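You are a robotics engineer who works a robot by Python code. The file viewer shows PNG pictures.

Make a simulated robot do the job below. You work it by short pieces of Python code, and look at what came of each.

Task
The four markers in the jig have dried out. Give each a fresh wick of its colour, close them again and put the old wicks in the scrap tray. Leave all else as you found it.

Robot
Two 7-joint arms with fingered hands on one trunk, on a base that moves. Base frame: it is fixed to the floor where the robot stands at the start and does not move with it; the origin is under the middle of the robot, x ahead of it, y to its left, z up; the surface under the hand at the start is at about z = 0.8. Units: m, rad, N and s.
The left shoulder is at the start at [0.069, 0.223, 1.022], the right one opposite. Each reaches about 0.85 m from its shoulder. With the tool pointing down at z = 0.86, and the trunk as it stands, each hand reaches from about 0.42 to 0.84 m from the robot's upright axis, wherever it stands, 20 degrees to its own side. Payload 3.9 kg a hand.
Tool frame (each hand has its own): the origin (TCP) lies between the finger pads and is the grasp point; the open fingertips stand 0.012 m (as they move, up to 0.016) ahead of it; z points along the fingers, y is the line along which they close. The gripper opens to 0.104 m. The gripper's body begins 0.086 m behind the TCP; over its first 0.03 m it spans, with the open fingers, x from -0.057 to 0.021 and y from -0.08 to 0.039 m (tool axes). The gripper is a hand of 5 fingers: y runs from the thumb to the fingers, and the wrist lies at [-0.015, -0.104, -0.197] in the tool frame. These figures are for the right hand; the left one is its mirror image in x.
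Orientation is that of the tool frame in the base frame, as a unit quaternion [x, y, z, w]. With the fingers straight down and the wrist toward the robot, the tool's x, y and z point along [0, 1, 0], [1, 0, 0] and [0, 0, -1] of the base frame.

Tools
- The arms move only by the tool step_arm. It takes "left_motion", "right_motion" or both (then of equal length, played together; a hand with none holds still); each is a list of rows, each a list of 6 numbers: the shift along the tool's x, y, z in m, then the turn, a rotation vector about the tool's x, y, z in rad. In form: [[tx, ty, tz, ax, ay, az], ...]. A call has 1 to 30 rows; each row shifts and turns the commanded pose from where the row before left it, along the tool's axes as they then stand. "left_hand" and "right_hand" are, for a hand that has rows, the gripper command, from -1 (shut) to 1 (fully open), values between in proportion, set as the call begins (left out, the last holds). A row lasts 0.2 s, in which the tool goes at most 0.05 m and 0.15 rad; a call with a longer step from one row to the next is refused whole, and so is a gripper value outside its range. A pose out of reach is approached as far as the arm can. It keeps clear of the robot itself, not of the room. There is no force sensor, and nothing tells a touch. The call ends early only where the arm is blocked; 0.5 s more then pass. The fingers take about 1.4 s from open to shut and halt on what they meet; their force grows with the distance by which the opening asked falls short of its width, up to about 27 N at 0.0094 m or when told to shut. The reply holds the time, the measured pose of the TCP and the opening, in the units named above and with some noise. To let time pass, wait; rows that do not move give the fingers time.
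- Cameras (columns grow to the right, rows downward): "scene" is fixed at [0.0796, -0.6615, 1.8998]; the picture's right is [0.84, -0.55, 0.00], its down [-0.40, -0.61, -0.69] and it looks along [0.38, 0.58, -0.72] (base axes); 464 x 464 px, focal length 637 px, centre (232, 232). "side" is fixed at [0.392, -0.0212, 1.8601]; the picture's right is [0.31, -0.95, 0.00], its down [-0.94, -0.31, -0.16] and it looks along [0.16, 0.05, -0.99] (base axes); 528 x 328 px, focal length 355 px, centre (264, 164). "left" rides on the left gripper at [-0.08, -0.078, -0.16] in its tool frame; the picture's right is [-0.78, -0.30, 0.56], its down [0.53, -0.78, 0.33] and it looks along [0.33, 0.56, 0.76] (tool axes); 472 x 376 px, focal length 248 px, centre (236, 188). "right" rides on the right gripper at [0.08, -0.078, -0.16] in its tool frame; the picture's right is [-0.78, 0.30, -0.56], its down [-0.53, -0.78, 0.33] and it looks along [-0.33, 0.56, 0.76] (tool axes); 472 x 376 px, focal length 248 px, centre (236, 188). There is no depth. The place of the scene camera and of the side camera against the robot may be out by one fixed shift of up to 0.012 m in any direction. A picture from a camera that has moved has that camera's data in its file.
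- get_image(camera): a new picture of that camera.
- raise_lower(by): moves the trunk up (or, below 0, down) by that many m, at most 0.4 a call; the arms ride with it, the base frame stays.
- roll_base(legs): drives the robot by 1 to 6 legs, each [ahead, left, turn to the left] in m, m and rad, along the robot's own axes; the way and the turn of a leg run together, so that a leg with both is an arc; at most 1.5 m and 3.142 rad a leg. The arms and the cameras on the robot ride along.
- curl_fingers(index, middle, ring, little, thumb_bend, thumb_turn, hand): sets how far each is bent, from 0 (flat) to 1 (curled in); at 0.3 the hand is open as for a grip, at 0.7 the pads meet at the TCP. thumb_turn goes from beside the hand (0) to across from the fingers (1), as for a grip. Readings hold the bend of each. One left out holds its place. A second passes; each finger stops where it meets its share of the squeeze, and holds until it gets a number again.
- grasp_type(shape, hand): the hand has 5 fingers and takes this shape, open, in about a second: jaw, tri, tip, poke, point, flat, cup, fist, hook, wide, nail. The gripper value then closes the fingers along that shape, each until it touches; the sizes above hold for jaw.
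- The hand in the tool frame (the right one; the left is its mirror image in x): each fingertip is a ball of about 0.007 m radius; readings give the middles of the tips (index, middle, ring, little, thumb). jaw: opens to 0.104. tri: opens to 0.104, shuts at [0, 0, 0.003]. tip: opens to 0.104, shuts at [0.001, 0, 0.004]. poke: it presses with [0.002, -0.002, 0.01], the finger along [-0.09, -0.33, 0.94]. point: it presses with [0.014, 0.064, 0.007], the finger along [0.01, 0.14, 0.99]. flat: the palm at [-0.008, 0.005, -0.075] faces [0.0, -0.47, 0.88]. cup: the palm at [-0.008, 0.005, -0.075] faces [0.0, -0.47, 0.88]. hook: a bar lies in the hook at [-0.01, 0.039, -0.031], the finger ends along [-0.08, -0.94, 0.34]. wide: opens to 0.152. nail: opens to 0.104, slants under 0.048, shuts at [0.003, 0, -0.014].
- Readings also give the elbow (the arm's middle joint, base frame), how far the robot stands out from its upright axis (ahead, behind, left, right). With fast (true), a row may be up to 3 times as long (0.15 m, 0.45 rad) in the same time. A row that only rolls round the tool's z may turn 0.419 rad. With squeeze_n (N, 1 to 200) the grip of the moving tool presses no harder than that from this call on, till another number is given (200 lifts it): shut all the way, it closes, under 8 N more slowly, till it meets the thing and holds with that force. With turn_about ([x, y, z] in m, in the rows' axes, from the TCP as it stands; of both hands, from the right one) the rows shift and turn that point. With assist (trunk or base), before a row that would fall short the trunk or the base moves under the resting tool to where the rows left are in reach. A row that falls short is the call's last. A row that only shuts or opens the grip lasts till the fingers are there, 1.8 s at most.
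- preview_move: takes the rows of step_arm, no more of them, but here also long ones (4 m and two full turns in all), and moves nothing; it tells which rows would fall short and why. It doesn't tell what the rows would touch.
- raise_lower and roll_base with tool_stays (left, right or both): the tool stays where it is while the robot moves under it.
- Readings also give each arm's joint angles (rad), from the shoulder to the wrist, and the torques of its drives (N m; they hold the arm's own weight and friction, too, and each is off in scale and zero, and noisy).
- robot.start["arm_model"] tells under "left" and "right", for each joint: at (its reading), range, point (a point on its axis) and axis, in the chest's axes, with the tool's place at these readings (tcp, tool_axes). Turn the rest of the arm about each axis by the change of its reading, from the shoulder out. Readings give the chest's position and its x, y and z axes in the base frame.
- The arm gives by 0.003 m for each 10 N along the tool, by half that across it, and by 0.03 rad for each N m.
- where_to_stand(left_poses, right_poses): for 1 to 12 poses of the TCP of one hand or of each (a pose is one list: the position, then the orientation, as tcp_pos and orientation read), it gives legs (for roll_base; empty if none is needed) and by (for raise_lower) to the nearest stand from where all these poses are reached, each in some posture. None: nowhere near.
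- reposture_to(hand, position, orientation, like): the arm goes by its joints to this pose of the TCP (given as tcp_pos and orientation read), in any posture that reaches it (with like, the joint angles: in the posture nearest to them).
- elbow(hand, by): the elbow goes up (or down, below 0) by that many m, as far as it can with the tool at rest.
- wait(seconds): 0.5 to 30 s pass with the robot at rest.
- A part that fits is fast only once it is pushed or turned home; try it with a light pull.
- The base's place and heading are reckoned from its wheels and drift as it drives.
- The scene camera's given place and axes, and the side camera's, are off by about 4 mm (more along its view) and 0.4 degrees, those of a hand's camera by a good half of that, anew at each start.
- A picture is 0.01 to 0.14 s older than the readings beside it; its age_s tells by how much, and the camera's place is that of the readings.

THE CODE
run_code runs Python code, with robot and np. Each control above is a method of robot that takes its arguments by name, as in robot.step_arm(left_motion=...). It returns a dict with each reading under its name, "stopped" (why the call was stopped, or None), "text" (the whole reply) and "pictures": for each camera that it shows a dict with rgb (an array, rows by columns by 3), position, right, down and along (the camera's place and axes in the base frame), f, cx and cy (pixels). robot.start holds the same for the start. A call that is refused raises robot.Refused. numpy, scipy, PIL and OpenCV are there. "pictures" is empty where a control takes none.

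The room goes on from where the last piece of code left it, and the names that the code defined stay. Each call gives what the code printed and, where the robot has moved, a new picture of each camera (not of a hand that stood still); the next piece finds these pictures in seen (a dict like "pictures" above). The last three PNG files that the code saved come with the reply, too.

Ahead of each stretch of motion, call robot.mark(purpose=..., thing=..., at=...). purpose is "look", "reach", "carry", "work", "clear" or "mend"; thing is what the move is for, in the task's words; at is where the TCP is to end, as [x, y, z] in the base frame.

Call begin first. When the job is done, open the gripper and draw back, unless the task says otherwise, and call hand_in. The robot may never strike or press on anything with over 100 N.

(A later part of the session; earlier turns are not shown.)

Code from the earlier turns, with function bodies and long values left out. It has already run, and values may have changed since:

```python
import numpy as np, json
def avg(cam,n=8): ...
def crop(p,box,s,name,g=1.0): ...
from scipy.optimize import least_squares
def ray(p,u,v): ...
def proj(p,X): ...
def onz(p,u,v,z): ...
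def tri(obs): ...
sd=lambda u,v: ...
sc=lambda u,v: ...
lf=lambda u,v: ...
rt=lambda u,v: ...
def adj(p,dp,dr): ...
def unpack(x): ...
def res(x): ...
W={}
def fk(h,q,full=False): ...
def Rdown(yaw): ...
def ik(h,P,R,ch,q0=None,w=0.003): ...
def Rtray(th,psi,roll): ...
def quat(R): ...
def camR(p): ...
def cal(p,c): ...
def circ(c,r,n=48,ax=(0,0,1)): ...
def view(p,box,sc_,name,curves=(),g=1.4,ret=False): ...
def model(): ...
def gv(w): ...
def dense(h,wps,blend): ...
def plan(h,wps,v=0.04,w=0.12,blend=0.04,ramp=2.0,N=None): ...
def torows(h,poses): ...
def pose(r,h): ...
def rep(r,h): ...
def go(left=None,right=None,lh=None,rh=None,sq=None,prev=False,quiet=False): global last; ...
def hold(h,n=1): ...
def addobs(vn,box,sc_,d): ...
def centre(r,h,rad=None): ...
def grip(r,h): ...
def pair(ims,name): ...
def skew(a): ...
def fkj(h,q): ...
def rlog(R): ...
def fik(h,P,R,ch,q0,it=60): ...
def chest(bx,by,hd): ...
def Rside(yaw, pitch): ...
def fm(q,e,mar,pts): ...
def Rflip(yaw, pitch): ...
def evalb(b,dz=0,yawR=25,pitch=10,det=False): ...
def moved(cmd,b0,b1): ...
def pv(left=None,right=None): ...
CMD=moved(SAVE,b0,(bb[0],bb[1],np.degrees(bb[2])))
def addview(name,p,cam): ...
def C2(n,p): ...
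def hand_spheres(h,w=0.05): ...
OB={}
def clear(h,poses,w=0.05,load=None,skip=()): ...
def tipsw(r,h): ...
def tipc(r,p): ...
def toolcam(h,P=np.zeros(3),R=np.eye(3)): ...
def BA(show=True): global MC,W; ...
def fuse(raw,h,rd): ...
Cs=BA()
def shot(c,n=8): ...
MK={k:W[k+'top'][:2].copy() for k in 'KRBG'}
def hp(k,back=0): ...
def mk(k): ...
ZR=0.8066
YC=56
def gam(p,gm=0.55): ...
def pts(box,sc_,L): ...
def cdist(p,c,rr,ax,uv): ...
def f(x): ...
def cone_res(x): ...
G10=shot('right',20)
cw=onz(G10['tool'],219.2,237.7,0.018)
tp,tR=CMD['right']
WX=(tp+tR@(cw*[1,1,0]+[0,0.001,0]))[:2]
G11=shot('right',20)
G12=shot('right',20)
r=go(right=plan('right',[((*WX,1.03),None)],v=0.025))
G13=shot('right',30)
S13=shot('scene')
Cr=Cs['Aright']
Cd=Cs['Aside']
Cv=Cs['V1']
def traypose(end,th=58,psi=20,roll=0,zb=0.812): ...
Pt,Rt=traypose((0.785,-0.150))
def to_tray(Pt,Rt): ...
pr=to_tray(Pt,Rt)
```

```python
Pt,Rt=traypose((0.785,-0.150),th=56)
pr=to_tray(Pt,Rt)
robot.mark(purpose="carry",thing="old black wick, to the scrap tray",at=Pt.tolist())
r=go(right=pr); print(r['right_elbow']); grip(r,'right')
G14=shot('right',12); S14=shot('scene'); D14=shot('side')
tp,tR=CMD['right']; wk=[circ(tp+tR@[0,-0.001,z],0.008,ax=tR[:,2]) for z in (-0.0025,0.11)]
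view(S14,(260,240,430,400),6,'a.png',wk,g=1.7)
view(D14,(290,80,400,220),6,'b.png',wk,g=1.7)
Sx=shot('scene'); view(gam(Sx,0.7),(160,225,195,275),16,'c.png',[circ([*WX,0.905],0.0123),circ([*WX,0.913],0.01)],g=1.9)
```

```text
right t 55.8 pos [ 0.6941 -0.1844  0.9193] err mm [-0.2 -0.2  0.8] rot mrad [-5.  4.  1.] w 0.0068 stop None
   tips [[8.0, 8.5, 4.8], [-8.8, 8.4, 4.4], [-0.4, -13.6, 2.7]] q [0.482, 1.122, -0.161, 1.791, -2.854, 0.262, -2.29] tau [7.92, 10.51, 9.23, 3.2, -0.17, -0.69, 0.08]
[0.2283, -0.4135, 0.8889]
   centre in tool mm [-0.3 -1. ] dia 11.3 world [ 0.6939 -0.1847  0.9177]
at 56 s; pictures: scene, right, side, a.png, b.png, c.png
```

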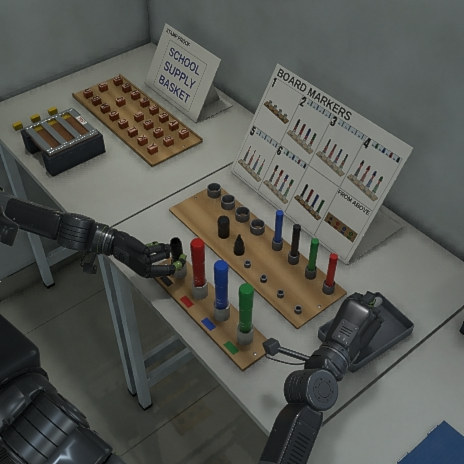

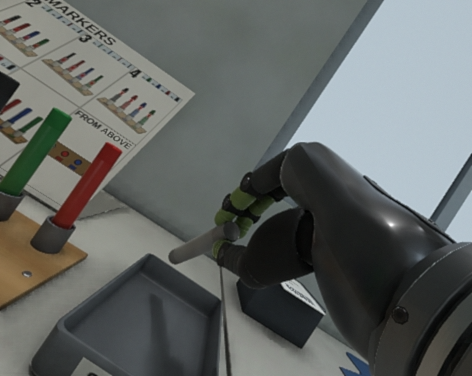

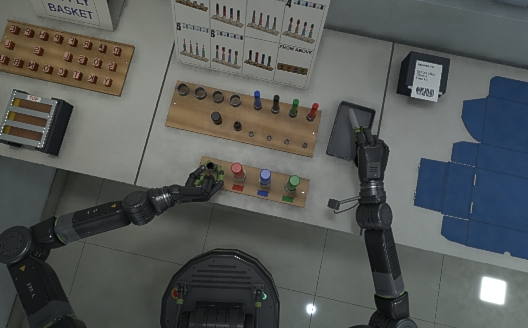

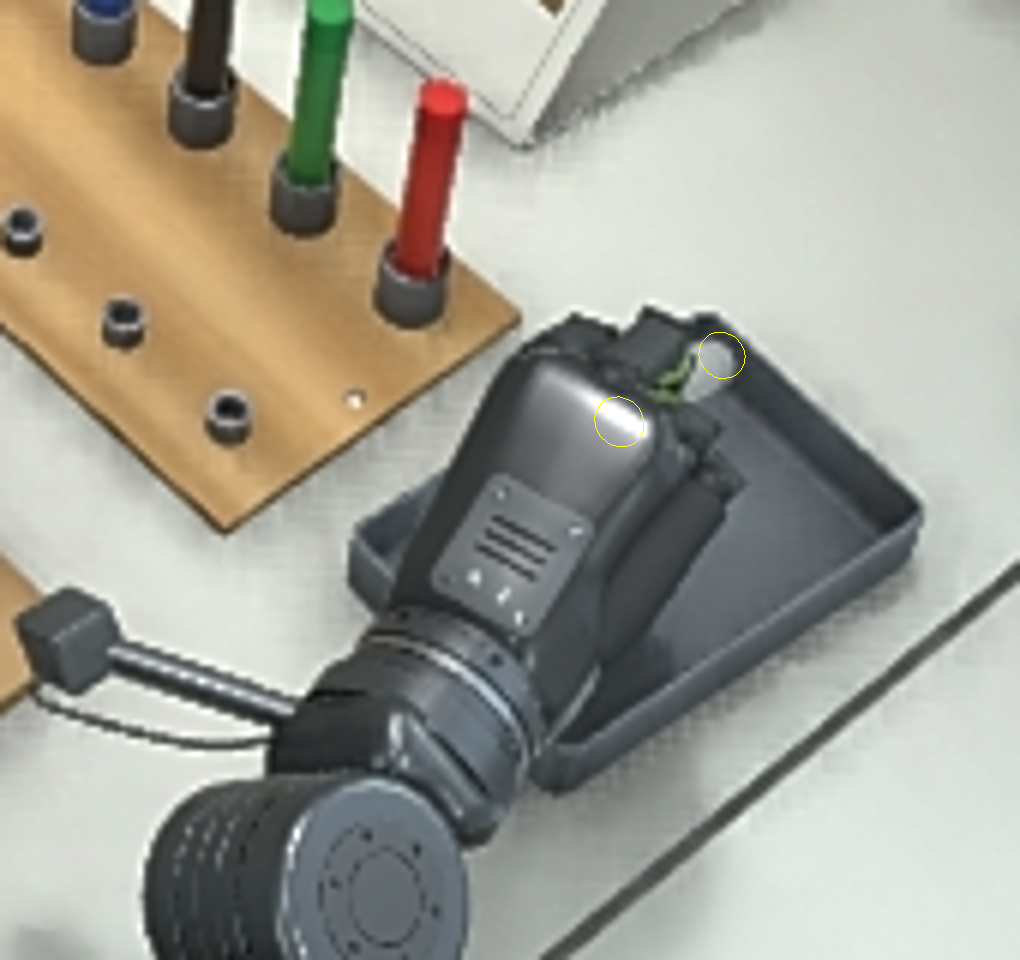

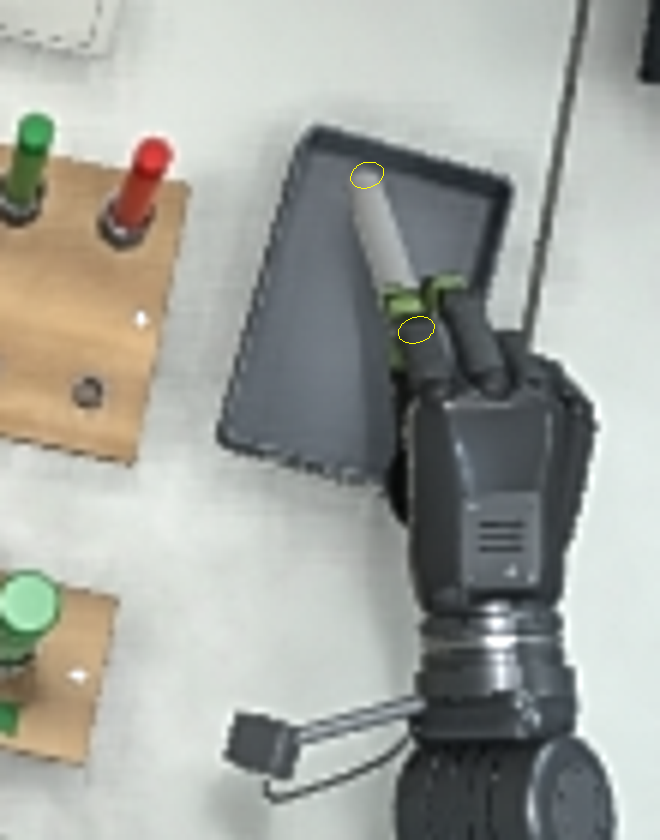

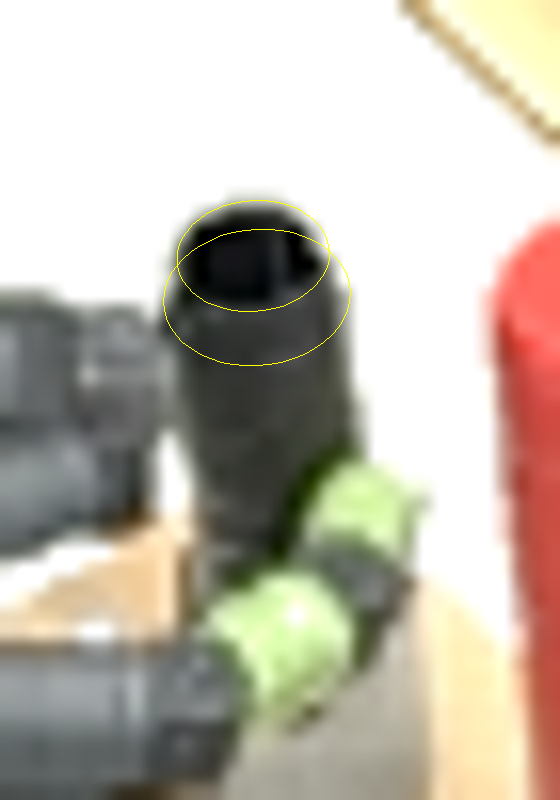

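```python
r=go(right=plan('right',[(Pt+[0,0,0.001],Rt)],v=0.025)); print(r['right_elbow'])
robot.mark(purpose="clear",thing="old black wick",at=(Pt-0.02*Rt[:,2]).tolist())
r=go(right=hold('right'),rh=gv(0.038))
G15=shot('right',6); D15=shot('side',4)
view(D15,(290,80,400,220),6,'b.png',[],g=1.7)
```

```text
right t 57.1 pos [ 0.6988 -0.1825  0.8744] err mm [-0.5 -1.3 -0.1] rot mrad [-3.  1. -1.] w 0.0067 stop None
   tips [[8.0, 8.5, 4.8], [-8.8, 8.4, 4.4], [-0.3, -14.5, 2.8]] q [0.429, 0.972, -0.106, 1.728, -2.752, 0.206, -2.545] tau [8.32, 9.54, 7.67, 3.78, -0.07, -0.84, 0.16]
[0.2188, -0.3878, 0.8422]
right t 58.8 pos [ 0.6999 -0.1807  0.875 ] err mm [0.6 0.5 0.5] rot mrad [-3.  2.  1.] w 0.0379 stop None
   tips [[7.9, 25.5, 4.1], [-8.8, 26.4, 4.3], [-0.2, -27.1, 3.8]] q [0.429, 0.972, -0.105, 1.73, -2.754, 0.209, -2.543] tau [8.67, 9.71, 8.03, 3.94, -0.04, -0.85, 0.08]
at 59 s; pictures: scene, right, side, b.png
```

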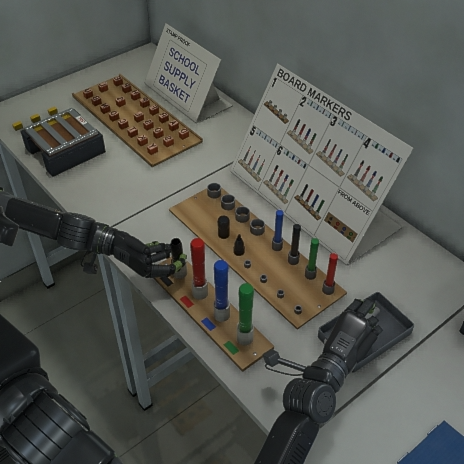

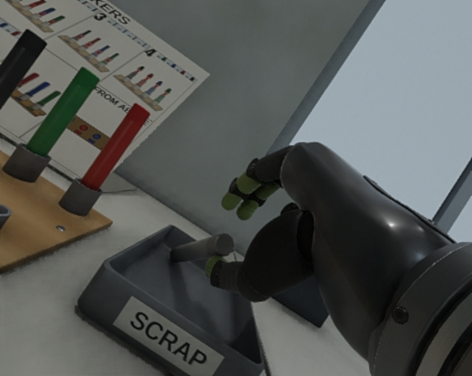

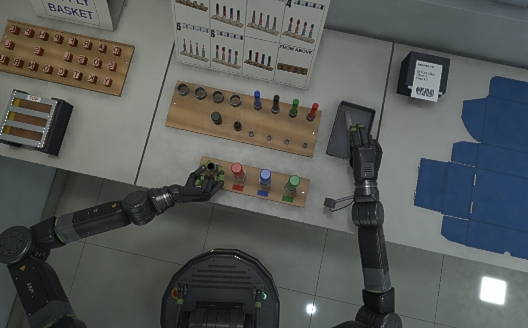

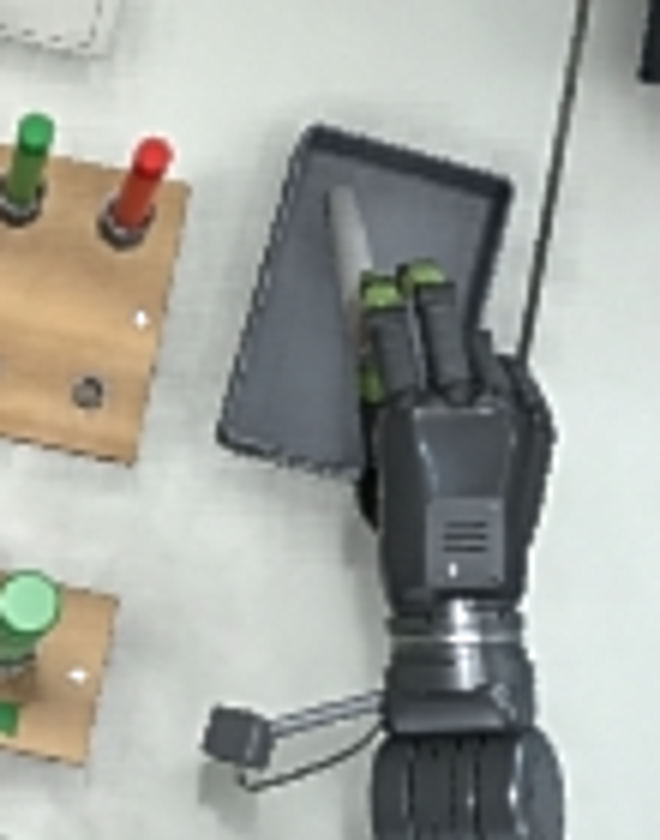

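```python
YF=18
def tray_to_wick(k,psi=20):
    p,R=CMD['right']; d=np.array([np.cos(np.radians(psi)),np.sin(np.radians(psi)),0]); w=W['w'+k][:2]+0.001*Rdown(YF)[:2,1]
    a=plan('right',[(p-0.028*d+[0,0,0.005],R)],v=0.012,ramp=0); sv=CMD['right']; CMD['right']=list(a[-1])
    b=plan('right',[((0.665,-0.165,0.975),Rtray(35,20,0)),((*w,0.995),Rdown(YF)),((*w,0.94),None)],blend=[0.05,0.027],w=0.13); CMD['right']=sv
    return a,b
a,b=tray_to_wick('K'); clear('right',a+b,0.038); go(right=a+b,prev=True)
r=go(right=a,quiet=True)
robot.mark(purpose="reach",thing="fresh black wick",at=[*W['wK'][:2],0.916])
r=go(right=b); print(r['right_elbow'])
G16=shot('right',20); S16=shot('scene'); D16=shot('side')
view(gam(G16,0.7),(150,190,280,300),8,'a.png',[circ([*W['wK'][:2],z],rr) for z,rr in [(0.919,0.008),(0.8366,0.0115),(ZR,0.0115)]],g=1.7)
view(D16,(290,80,400,220),6,'b.png',[],g=1.7)
```

```text
right 15 rows; nearest: [('trF8', 16, 'row', 1, 's', 24), ('trF9', 16, 'row', 1, 's', 24), ('trF7', 17, 'row', 1, 's', 24), ('wK', 17, 'row', 14, 's', 20)]
15 rows: every row is in reach
right fingertips at the last pose, as now bent (base frame): [[0.746, 0.076, 0.936], [0.751, 0.06, 0.936], [0.725, 0.035, 0.997], [0.727, 0.024, 1.002], [0.698, 0.052, 0.937]]
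right t 63.1 pos [0.723  0.0616 0.9398] err mm [-0.8  1.  -0.2] rot mrad [3. 0. 5.] w 0.0379 stop None
   tips [[7.9, 25.5, 4.1], [-8.8, 26.4, 4.3], [-0.2, -27.1, 3.8]] q [1.66, 0.346, -0.801, 1.011, -2.365, 1.494, -2.773] tau [19.03, 0.06, 5.4, 3.9, -0.23, -0.7, 0.06]
[0.4156, -0.1552, 0.9993]
at 63 s; pictures: scene, right, side, a.png, b.png
```

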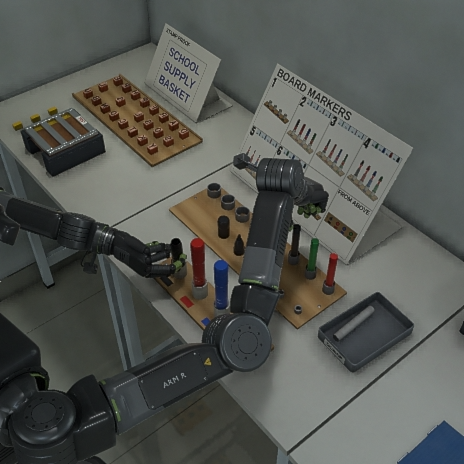

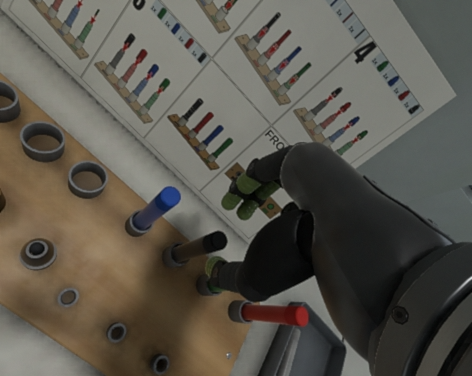

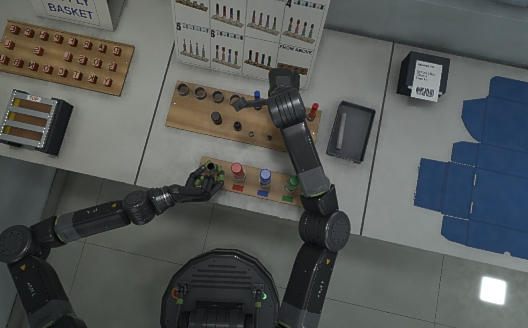

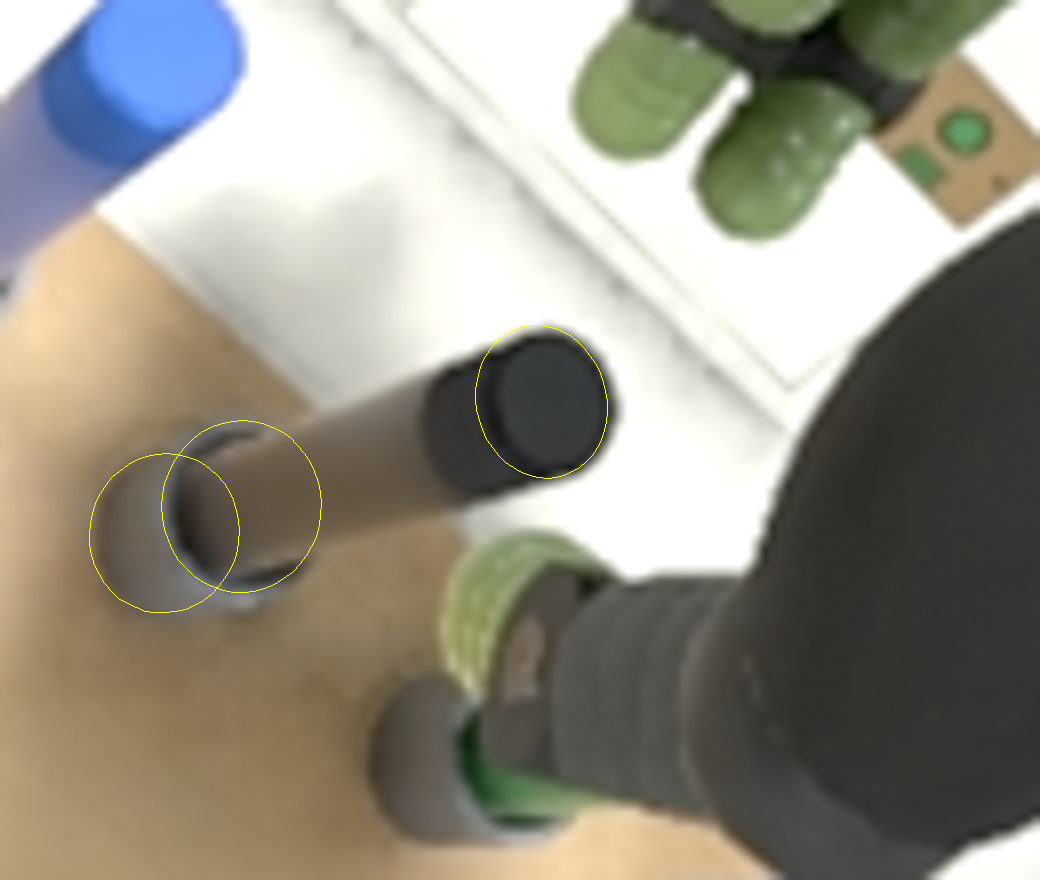

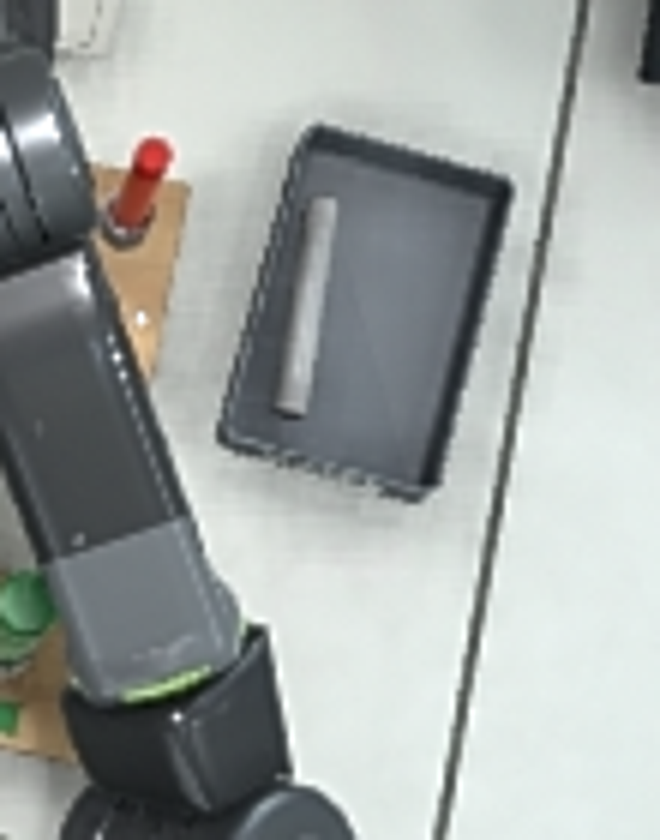

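```python
cw=onz(G16['tool'],218.9,240.4,0.021); print(cw)
tp,tR=CMD['right']; FX=(tp+tR@(cw*[1,1,0]+[0,0.001,0]))[:2]; print(FX)
pr=plan('right',[((*FX,0.916),None)],v=0.015); clear('right',pr,0.038,skip=('wK',))
go(right=pr,quiet=True)
r=go(right=hold('right'),rh=-1,sq=9); grip(r,'right'); G17=shot('right',12)
OB.pop('wK')
robot.mark(purpose="carry",thing="fresh black wick",at=[*WX,0.924])
pr=plan('right',[((*FX,0.99),None),((0.58,0.155,1.055),Rdown(45)),((*WX,1.052),Rdown(YC)),((*WX,1.03),None)],blend=[0.03,0.04,0.011])
clear('right',pr,0.016,load=(0.11,0.008)); go(right=pr,prev=True)
```

```text
[-0.0024 -0.0006  0.021 ]
[0.725  0.0585]
right 4 rows; nearest: [('wG', 29, 'row', 3, 's', 39), ('wB', 34, 'row', 1, 's', 0), ('wR', 63, 'row', 3, 's', 54), ('card', 65, 'row', 3, 's', 14)]
right t 65.8 pos [0.7242 0.058  0.9161] err mm [-0.8 -0.5  0.1] rot mrad [ 3. -2.  4.] w 0.007 stop None
   tips [[9.1, 7.4, 4.6], [-7.2, 8.7, 4.7], [-0.8, -15.8, 3.0]] q [1.635, 0.382, -0.869, 1.038, -2.323, 1.438, -2.742] tau [18.14, -0.66, 5.7, 3.11, -0.21, -0.71, 0.18]
   centre in tool mm [ 0.1 -2.5] dia 12.7 world [0.7226 0.0578 0.916 ]
right 12 rows; nearest: [('mK', 3, 'row', 11, 's', 91), ('table', 6, 'row', 0, 's', 91), ('wB', 27, 'row', 3, 's', 89), ('wG', 32, 'row', 0, 's', 39)]
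12 rows: every row is in reach
right fingertips at the last pose, as now bent (base frame): [[0.486, 0.183, 1.026], [0.5, 0.175, 1.026], [0.505, 0.152, 1.087], [0.514, 0.145, 1.093], [0.48, 0.158, 1.027]]
at 66 s; pictures: scene, right, side
```

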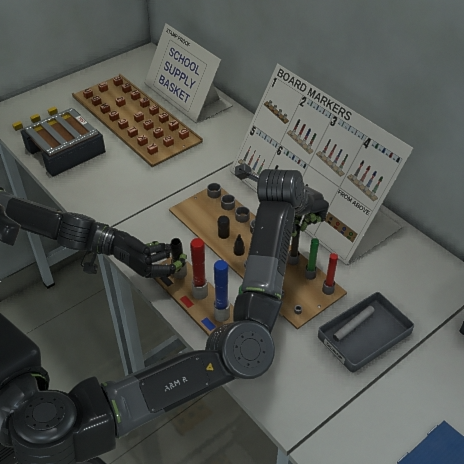

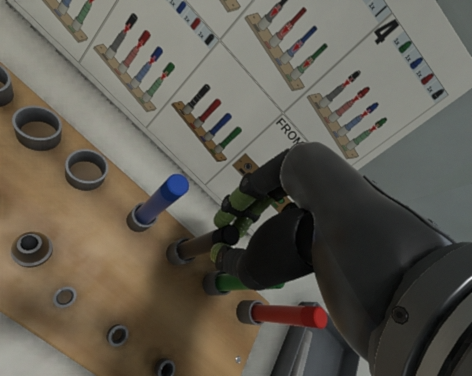

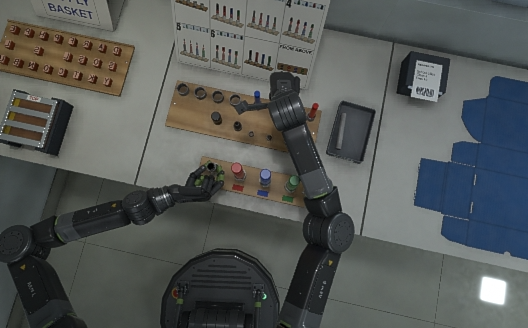

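```python
r=go(right=pr); grip(r,'right')
G18=shot('right',40); S18=shot('scene',12)
pair([view(gam(q,0.6),(160,220,245,275),8,'',[],g=1.6,ret=True) for q in (G13,G18)],'a.png')
pair([view(gam(q,0.6),(158,203,192,260),17,'',[],g=1.5,ret=True) for q in (S13,S18)],'b.png')
```

```text
right t 68.9 pos [0.4891 0.1714 1.0304] err mm [ 0.2 -0.7  0.4] rot mrad [ 1. -2. -3.] w 0.0068 stop None
   tips [[10.2, 7.6, 3.9], [-7.8, 7.4, 3.3], [-0.8, -15.8, 3.0]] q [1.785, 0.351, -0.874, 1.625, -1.868, 1.698, -2.697] tau [15.08, -0.08, 7.26, -0.02, -0.23, -0.63, -0.02]
   centre in tool mm [ 1.3 -2.5] dia 12.9 world [0.4864 0.1708 1.03  ]
at 69 s; pictures: scene, right, side, a.png, b.png
```

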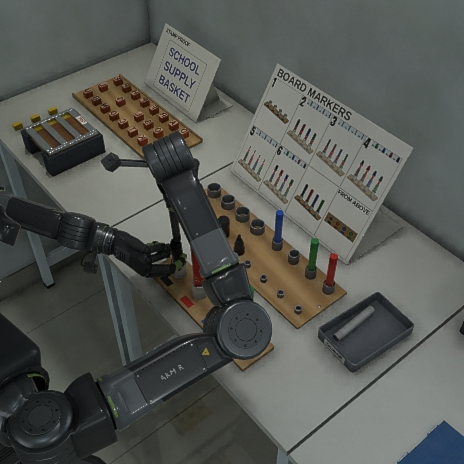

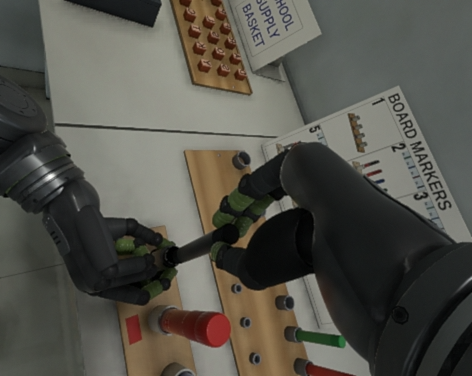

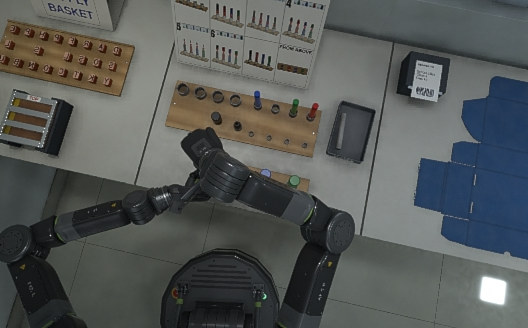

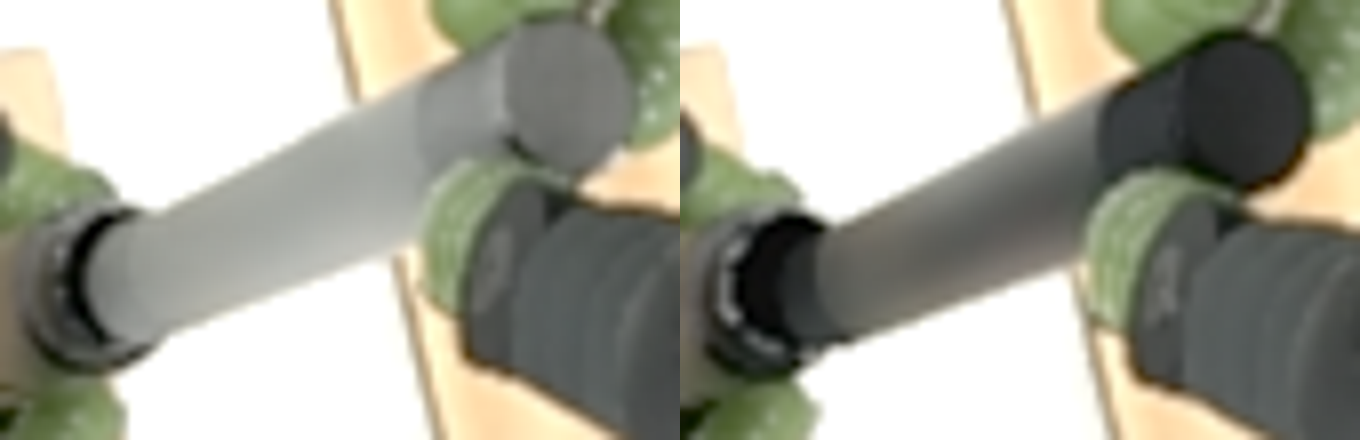

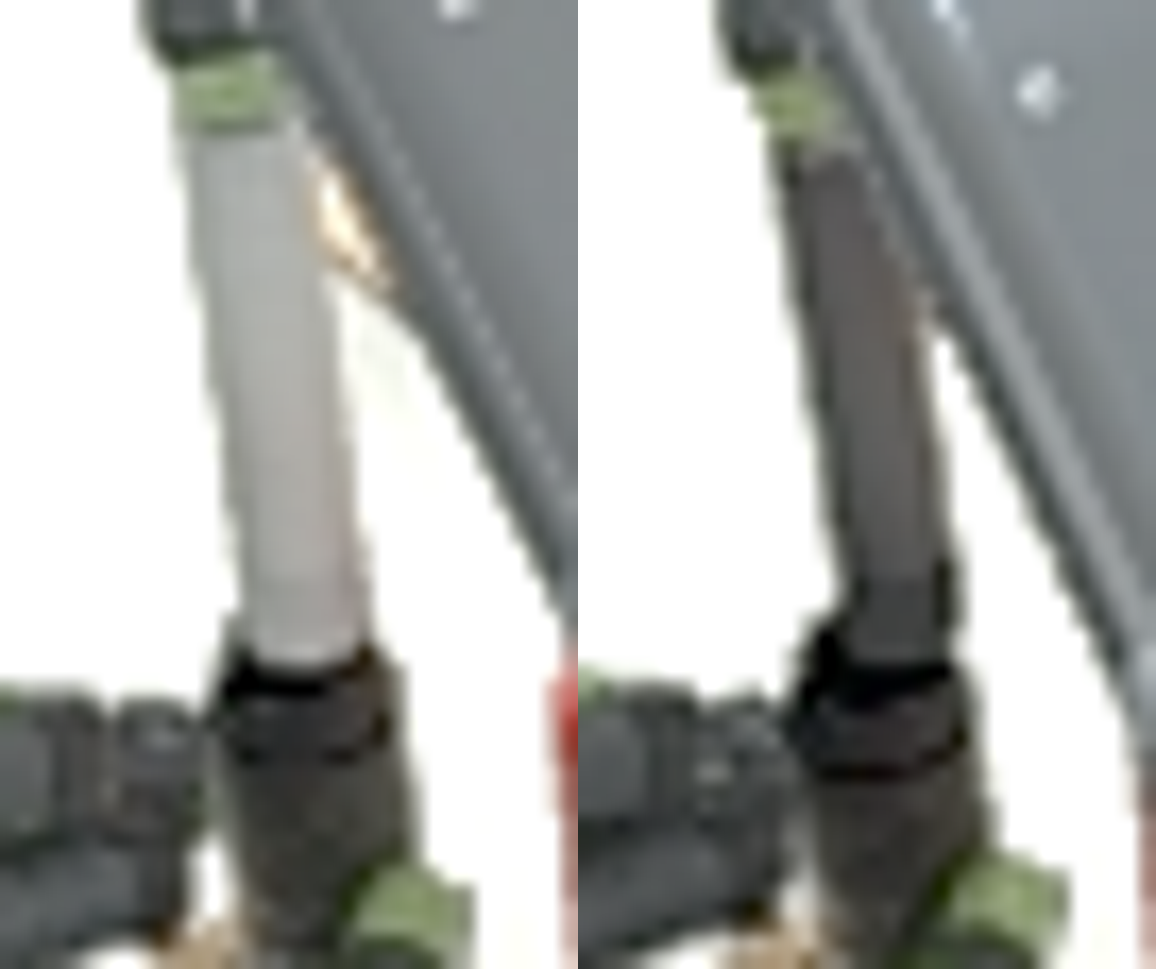

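```python
from scipy.ndimage import map_coordinates
def prof(p,a,d,ts):
    uv=a[None]+ts[:,None]*d[None]-0.5
    return np.stack([map_coordinates(p['rgb'][...,c],[uv[:,1],uv[:,0]],order=1,mode='nearest') for c in range(3)],-1)
def edge(p,a,d,rng=2.5):
    ts=np.arange(-rng-1,rng+1.01,0.25); I=prof(p,a,d,ts); g=np.linalg.norm(I[4:]-I[:-4],axis=1); t=ts[2:-2]
    i=np.argmax(np.where(np.abs(t)<=rng,g,0)); m=np.abs(t-t[i])<=1.01; w=np.maximum(g[m]-0.4*g[i],0)
    return a+d*(w@t[m])/w.sum(),g[i]
def sil(p,c,ax,rr):
    v=c-p['position']; v=v-ax*(v@ax); D=np.linalg.norm(v); v/=D; n=np.cross(ax,v); k=rr/D
    return [c+rr*(sg*n*np.sqrt(1-k*k)-k*v) for sg in (1,-1)]
def sil_edges(p,P0,ax,rr,ss,rng=2.5):
    out=[]
    for s_ in ss:
        c=P0+s_*ax; e=sil(p,c,ax,rr); e2=sil(p,c+0.002*ax,ax,rr)
        for j in (0,1):
            a=proj(p,e[j]); t=proj(p,e2[j])-a; t/=np.linalg.norm(t); n=np.array([-t[1],t[0]])
            uv,g=edge(p,a,n,rng); out.append((j,uv,g))
    return out
def linedist(p,P0,ax,uv):
    o,d=ray(p,*uv); n=np.cross(ax,d); n/=np.linalg.norm(n); return (o-P0)@n
def fit_axis(obs,zb,zt,xy0,rr,show=True):
    # obs: [(picture, heights)], gives xy at zb and at zt
    x=np.r_[xy0,xy0,np.zeros(len(obs))]
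    for rng in (3,1.8):
        P0=np.r_[x[:2],zb]; ax=np.r_[x[2:4],zt]-P0; ax/=np.linalg.norm(ax)
        E=[sil_edges(p,P0,ax,rr,np.array(zs)-zb,rng) for p,zs in obs]
        def f(x):
            P0=np.r_[x[:2],zb]; ax=np.r_[x[2:4],zt]-P0; ax/=np.linalg.norm(ax)
            return np.array([(abs(linedist(p,P0,ax,uv))-rr-x[4+i])/0.0003 for i,(p,zs) in enumerate(obs) for j,uv,g in E[i]])
        s_=least_squares(f,x,x_scale=0.001,loss='cauchy'); x=s_.x
    if show: print('axis: low',x[:2],'top',x[2:4],'dr',x[4:]*1e3,'rms',np.sqrt(np.median(s_.fun**2))*0.3)
    return x[:2],x[2:4]
o_old=fit_axis([(G13,np.linspace(0.935,0.985,14)),(S13,np.linspace(0.925,0.985,14))],0.918,1.03,WX,0.008)
o_new=fit_axis([(G18,np.linspace(0.935,0.985,14)),(S18,np.linspace(0.925,0.975,14))],0.918,1.03,WX,0.008)
def neck(c): return [circ([*c,0.905],0.0123),circ([*c,0.913],0.0105)]
cn=np.array([0.4888,0.1703])
pair([view(gam(q,0.6),(158,238,192,272),20,'',neck(cn)+[circ([*o[0],0.918],0.008)],g=1.6,ret=True) for q,o in ((G13,o_old),(G18,o_new))],'a.png')
pair([view(gam(q,0.6),(163,230,190,257),24,'',neck(cn)+[circ([*o[0],0.918],0.008)],g=1.5,ret=True) for q,o in ((S13,o_old),(S18,o_new))],'b.png')
```

```text
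axis: low [0.4886 0.1692] top [0.4865 0.173 ] dr [0.1625 0.1944] rms 0.11522599267852515
axis: low [0.4899 0.1675] top [0.488  0.1714] dr [0.0385 0.1246] rms 0.06590269584480561
at 69 s; pictures: a.png, b.png
```

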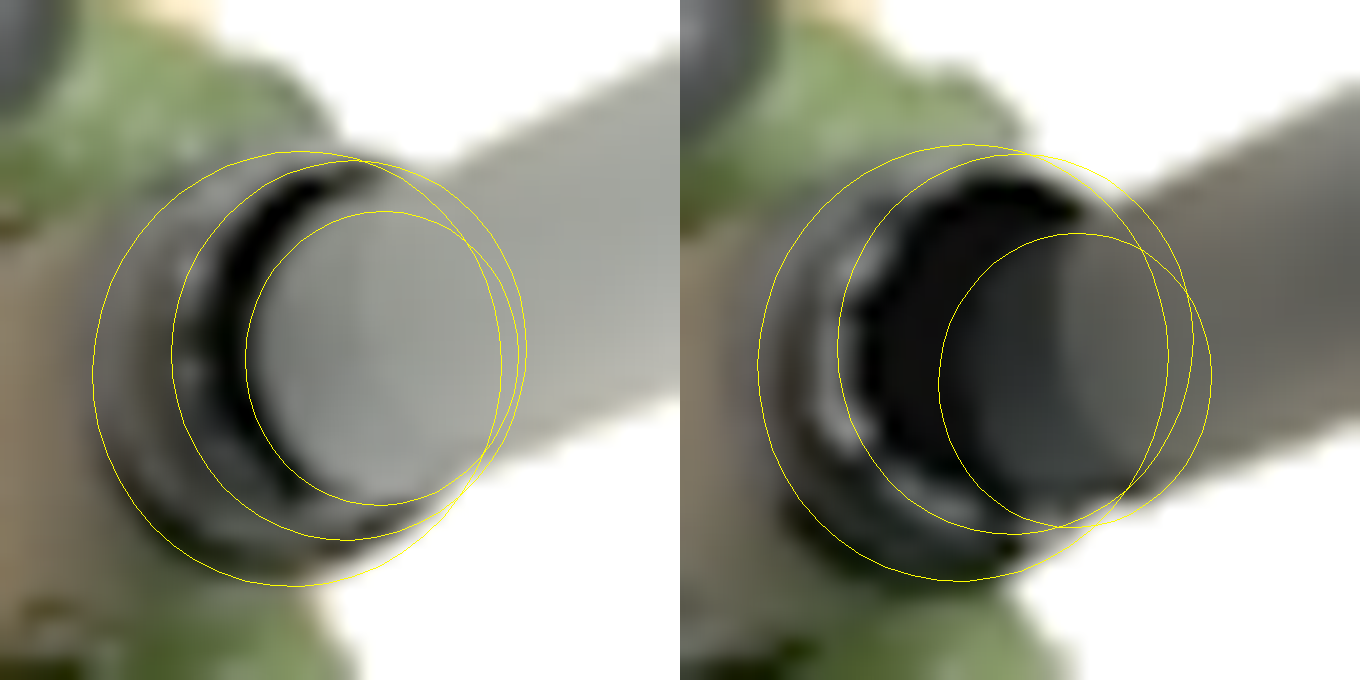

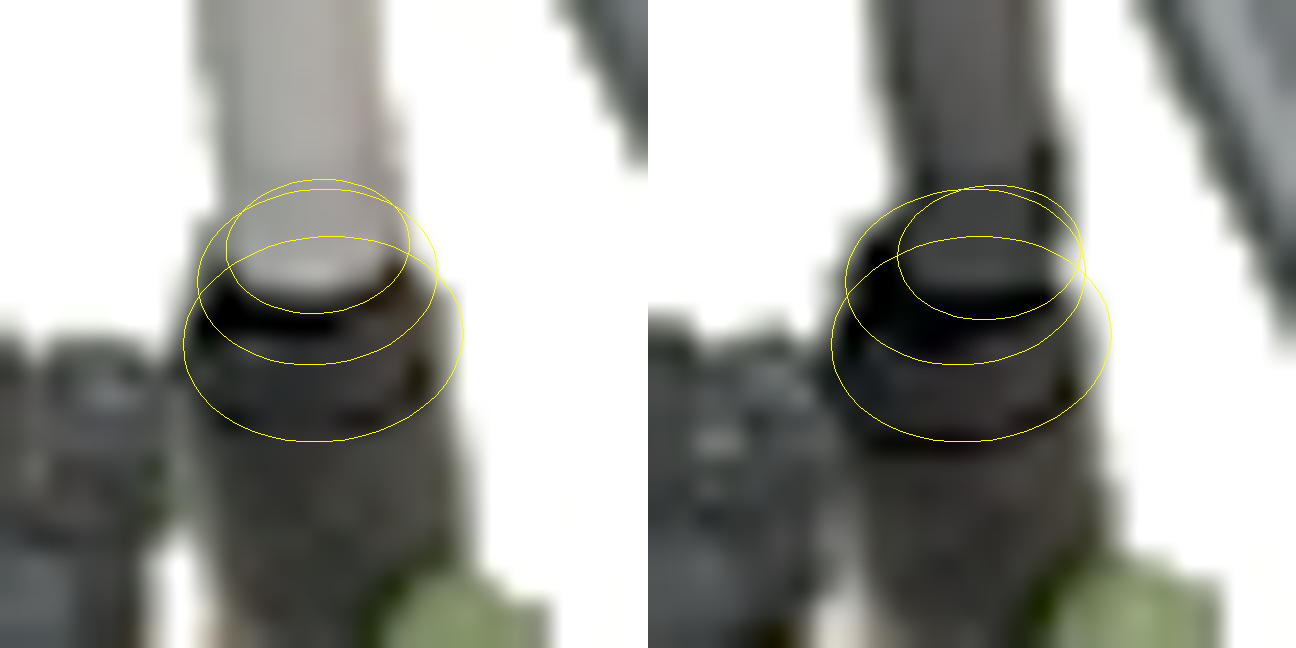

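```python
T=G18['tool']; hole=onz(T,158+333/20,238+342/20,0.117); wb=onz(T,158+420/20,238+357/20,0.110); print(hole,wb,hole-wb)
tp,tR=CMD['right']; d=tR@[0.0023,0.0001,0]; X1=(tp+d)[:2]
robot.mark(purpose="work",thing="fresh black wick, into the barrel",at=[*WX,0.924])
r=go(right=[(np.r_[X1,z],tR) for z in (1.029,1.026,1.021,1.016)]); grip(r,'right')
G19=shot('right',30); S19=shot('scene',12)
pair([view(gam(q,0.6),(160,220,245,275),8,'',[],g=1.6,ret=True) for q in (G18,G19)],'a.png')
pair([view(gam(q,0.6),(158,203,192,260),17,'',[],g=1.5,ret=True) for q in (S18,S19)],'b.png')
```

```text
[-0.0006 -0.0017  0.117 ] [-0.0034 -0.0021  0.11  ] [0.0029 0.0005 0.007 ]
right t 70.2 pos [0.4864 0.1729 1.0166] err mm [-0.6 -0.6  0.6] rot mrad [ 1. -2. -3.] w 0.0068 stop None
   tips [[8.1, 7.1, 4.4], [-8.5, 8.7, 4.2], [-0.8, -15.8, 3.0]] q [1.758, 0.36, -0.887, 1.658, -1.883, 1.682, -2.681] tau [15.23, -0.3, 7.55, -0.05, -0.18, -0.72, 0.05]
   centre in tool mm [-1.2 -2.5] dia 12.7 world [0.4866 0.1708 1.016 ]
at 70 s; pictures: scene, right, side, a.png, b.png
```

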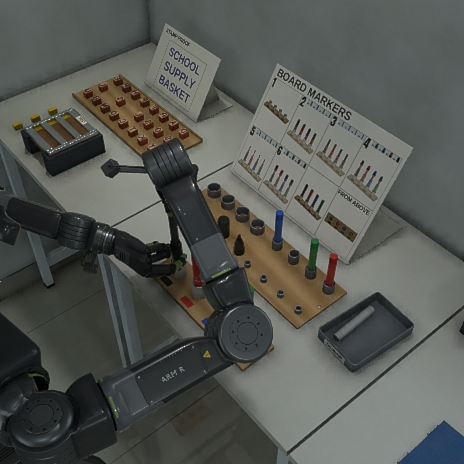

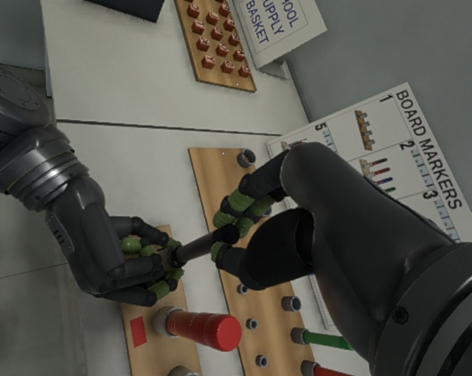

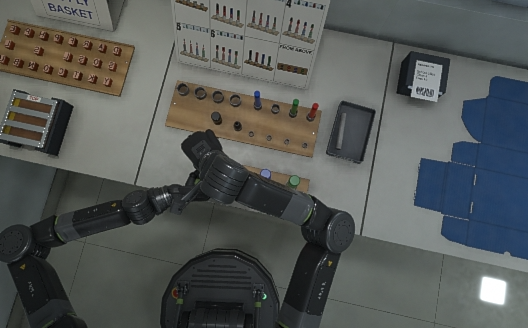

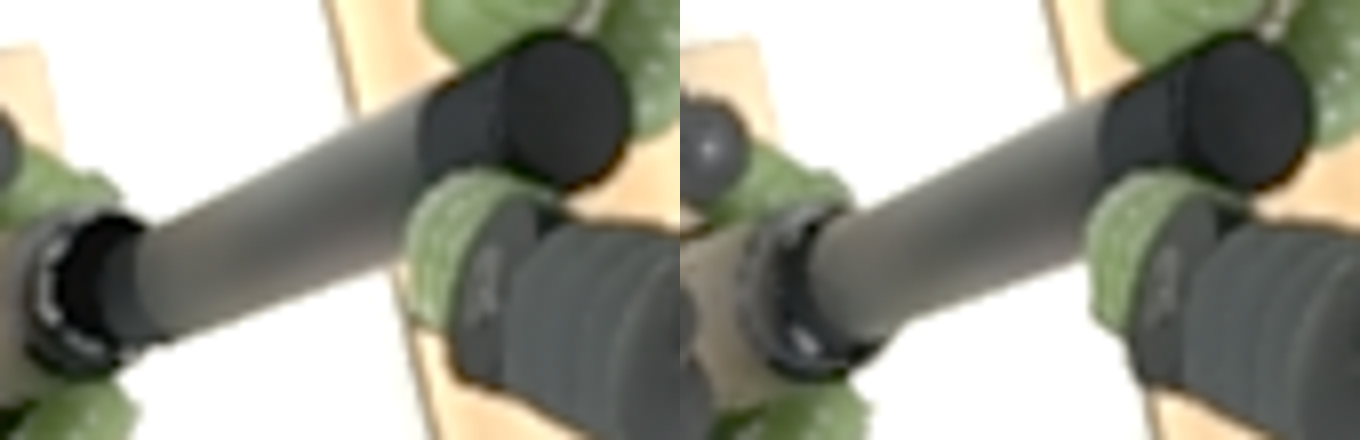

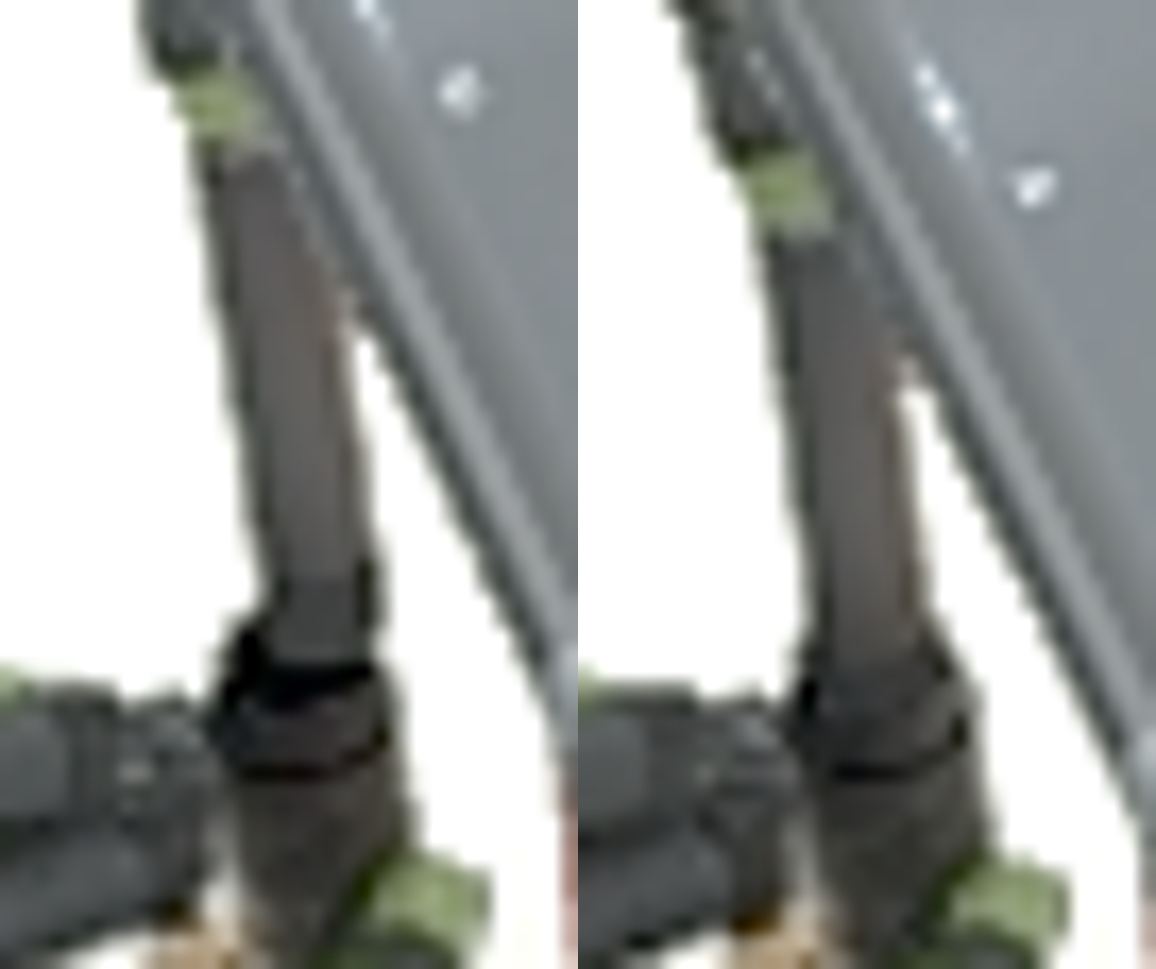

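```python
X2=WX+0.0012*tR[:2,1]
pr=plan('right',[((*X2,0.932),None)],v=0.02,ramp=1.5)+[(np.r_[X2,z],tR) for z in (0.926,0.9215)]
r=go(right=pr); grip(r,'right')
G20=shot('right',30)
pair([view(gam(q,0.6),(185,200,275,275),7.5,'',[],g=1.6,ret=True) for q in (G11,G20)],'a.png')
```

```text
right t 72.4 pos [0.4887 0.1725 0.9276] err mm [-0.9 -0.6  6.1] rot mrad [ 7. -4.  1.] w 0.0068 stop None
   tips [[8.1, 7.1, 4.4], [-8.9, 6.8, 3.1], [1.2, -16.3, 2.9]] q [1.566, 0.428, -0.948, 1.785, -2.004, 1.552, -2.672] tau [10.7, -0.14, 3.36, -0.64, -0.26, 0.36, -0.02]
   centre in tool mm [-0.2 -3.2] dia 12.4 world [0.488  0.1704 0.9215]
at 72 s; pictures: scene, right, side, a.png
```

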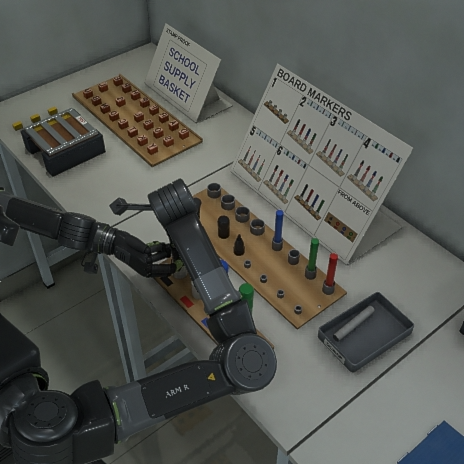

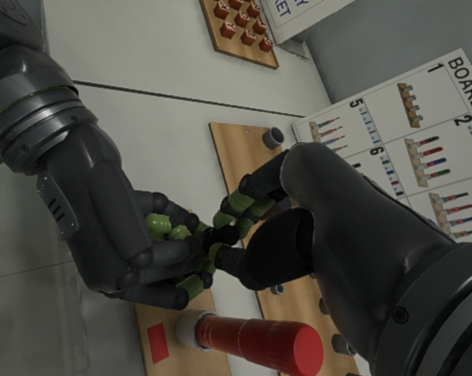

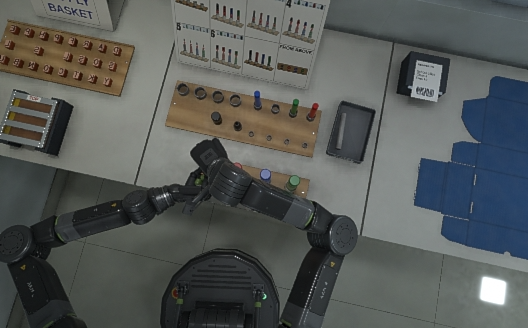

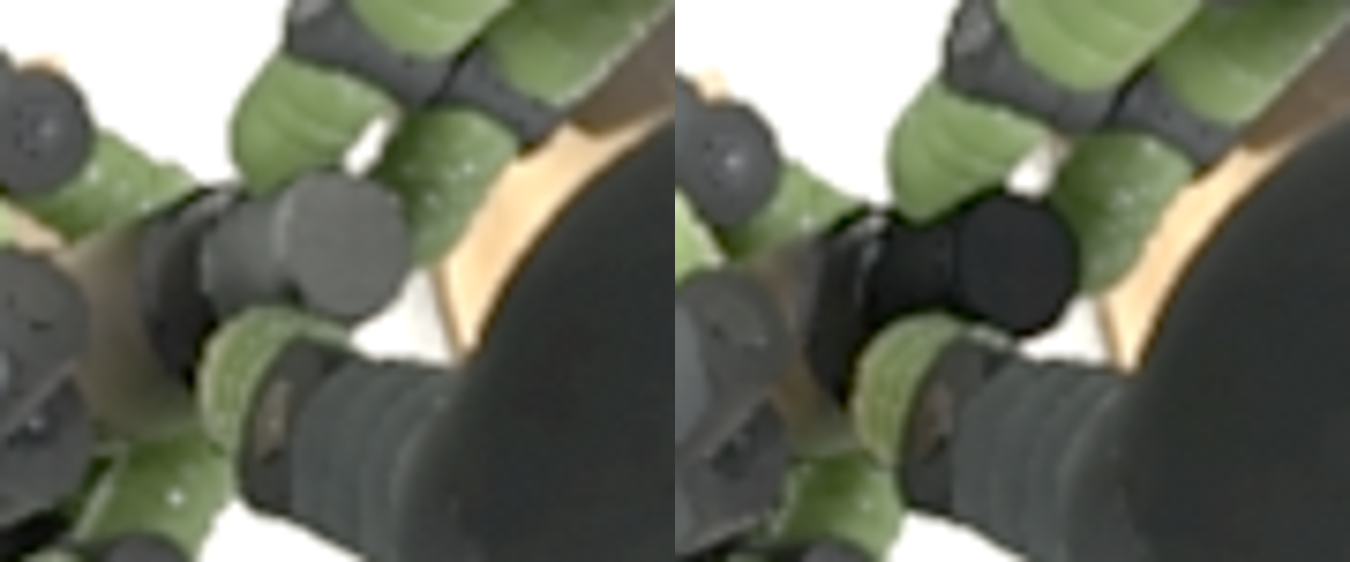

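```python
r=go(right=[(np.r_[X2,z],tR) for z in (0.9265,0.9305)]); grip(r,'right'); rep(r,'left')
G21=shot('right',30)
pair([view(gam(q,0.6),(185,200,275,275),7.5,'',[],g=1.6,ret=True) for q in (G20,G21)],'a.png')
```

```text
right t 73.3 pos [0.4896 0.1723 0.9303] err mm [ 0.  -0.8 -0.2] rot mrad [ 0.  0. -1.] w 0.0067 stop None
   tips [[8.1, 7.1, 4.4], [-9.4, 7.6, 4.0], [1.2, -16.3, 2.9]] q [1.578, 0.424, -0.948, 1.782, -1.993, 1.564, -2.667] tau [16.58, -0.69, 8.33, 0.17, -0.77, -1.03, 0.1]
   centre in tool mm [-0.9 -3. ] dia 13.0 world [0.4887 0.1701 0.9305]
left t 73.3 pos [0.4945 0.1682 0.8728] err mm [ 7.2 -2.3  2.3] rot mrad [-7.  1.  9.] w 0.0126 stop None
   tips [[-11.3, 14.4, 4.6], [8.5, 13.6, 3.4], [0.1, -15.0, 1.8]] q [1.412, 0.756, -1.461, 2.023, 0.452, -0.173, -0.639] tau [9.57, 3.42, 3.59, 4.39, 0.27, 0.42, 0.11]
at 73 s; pictures: scene, side, a.png
```

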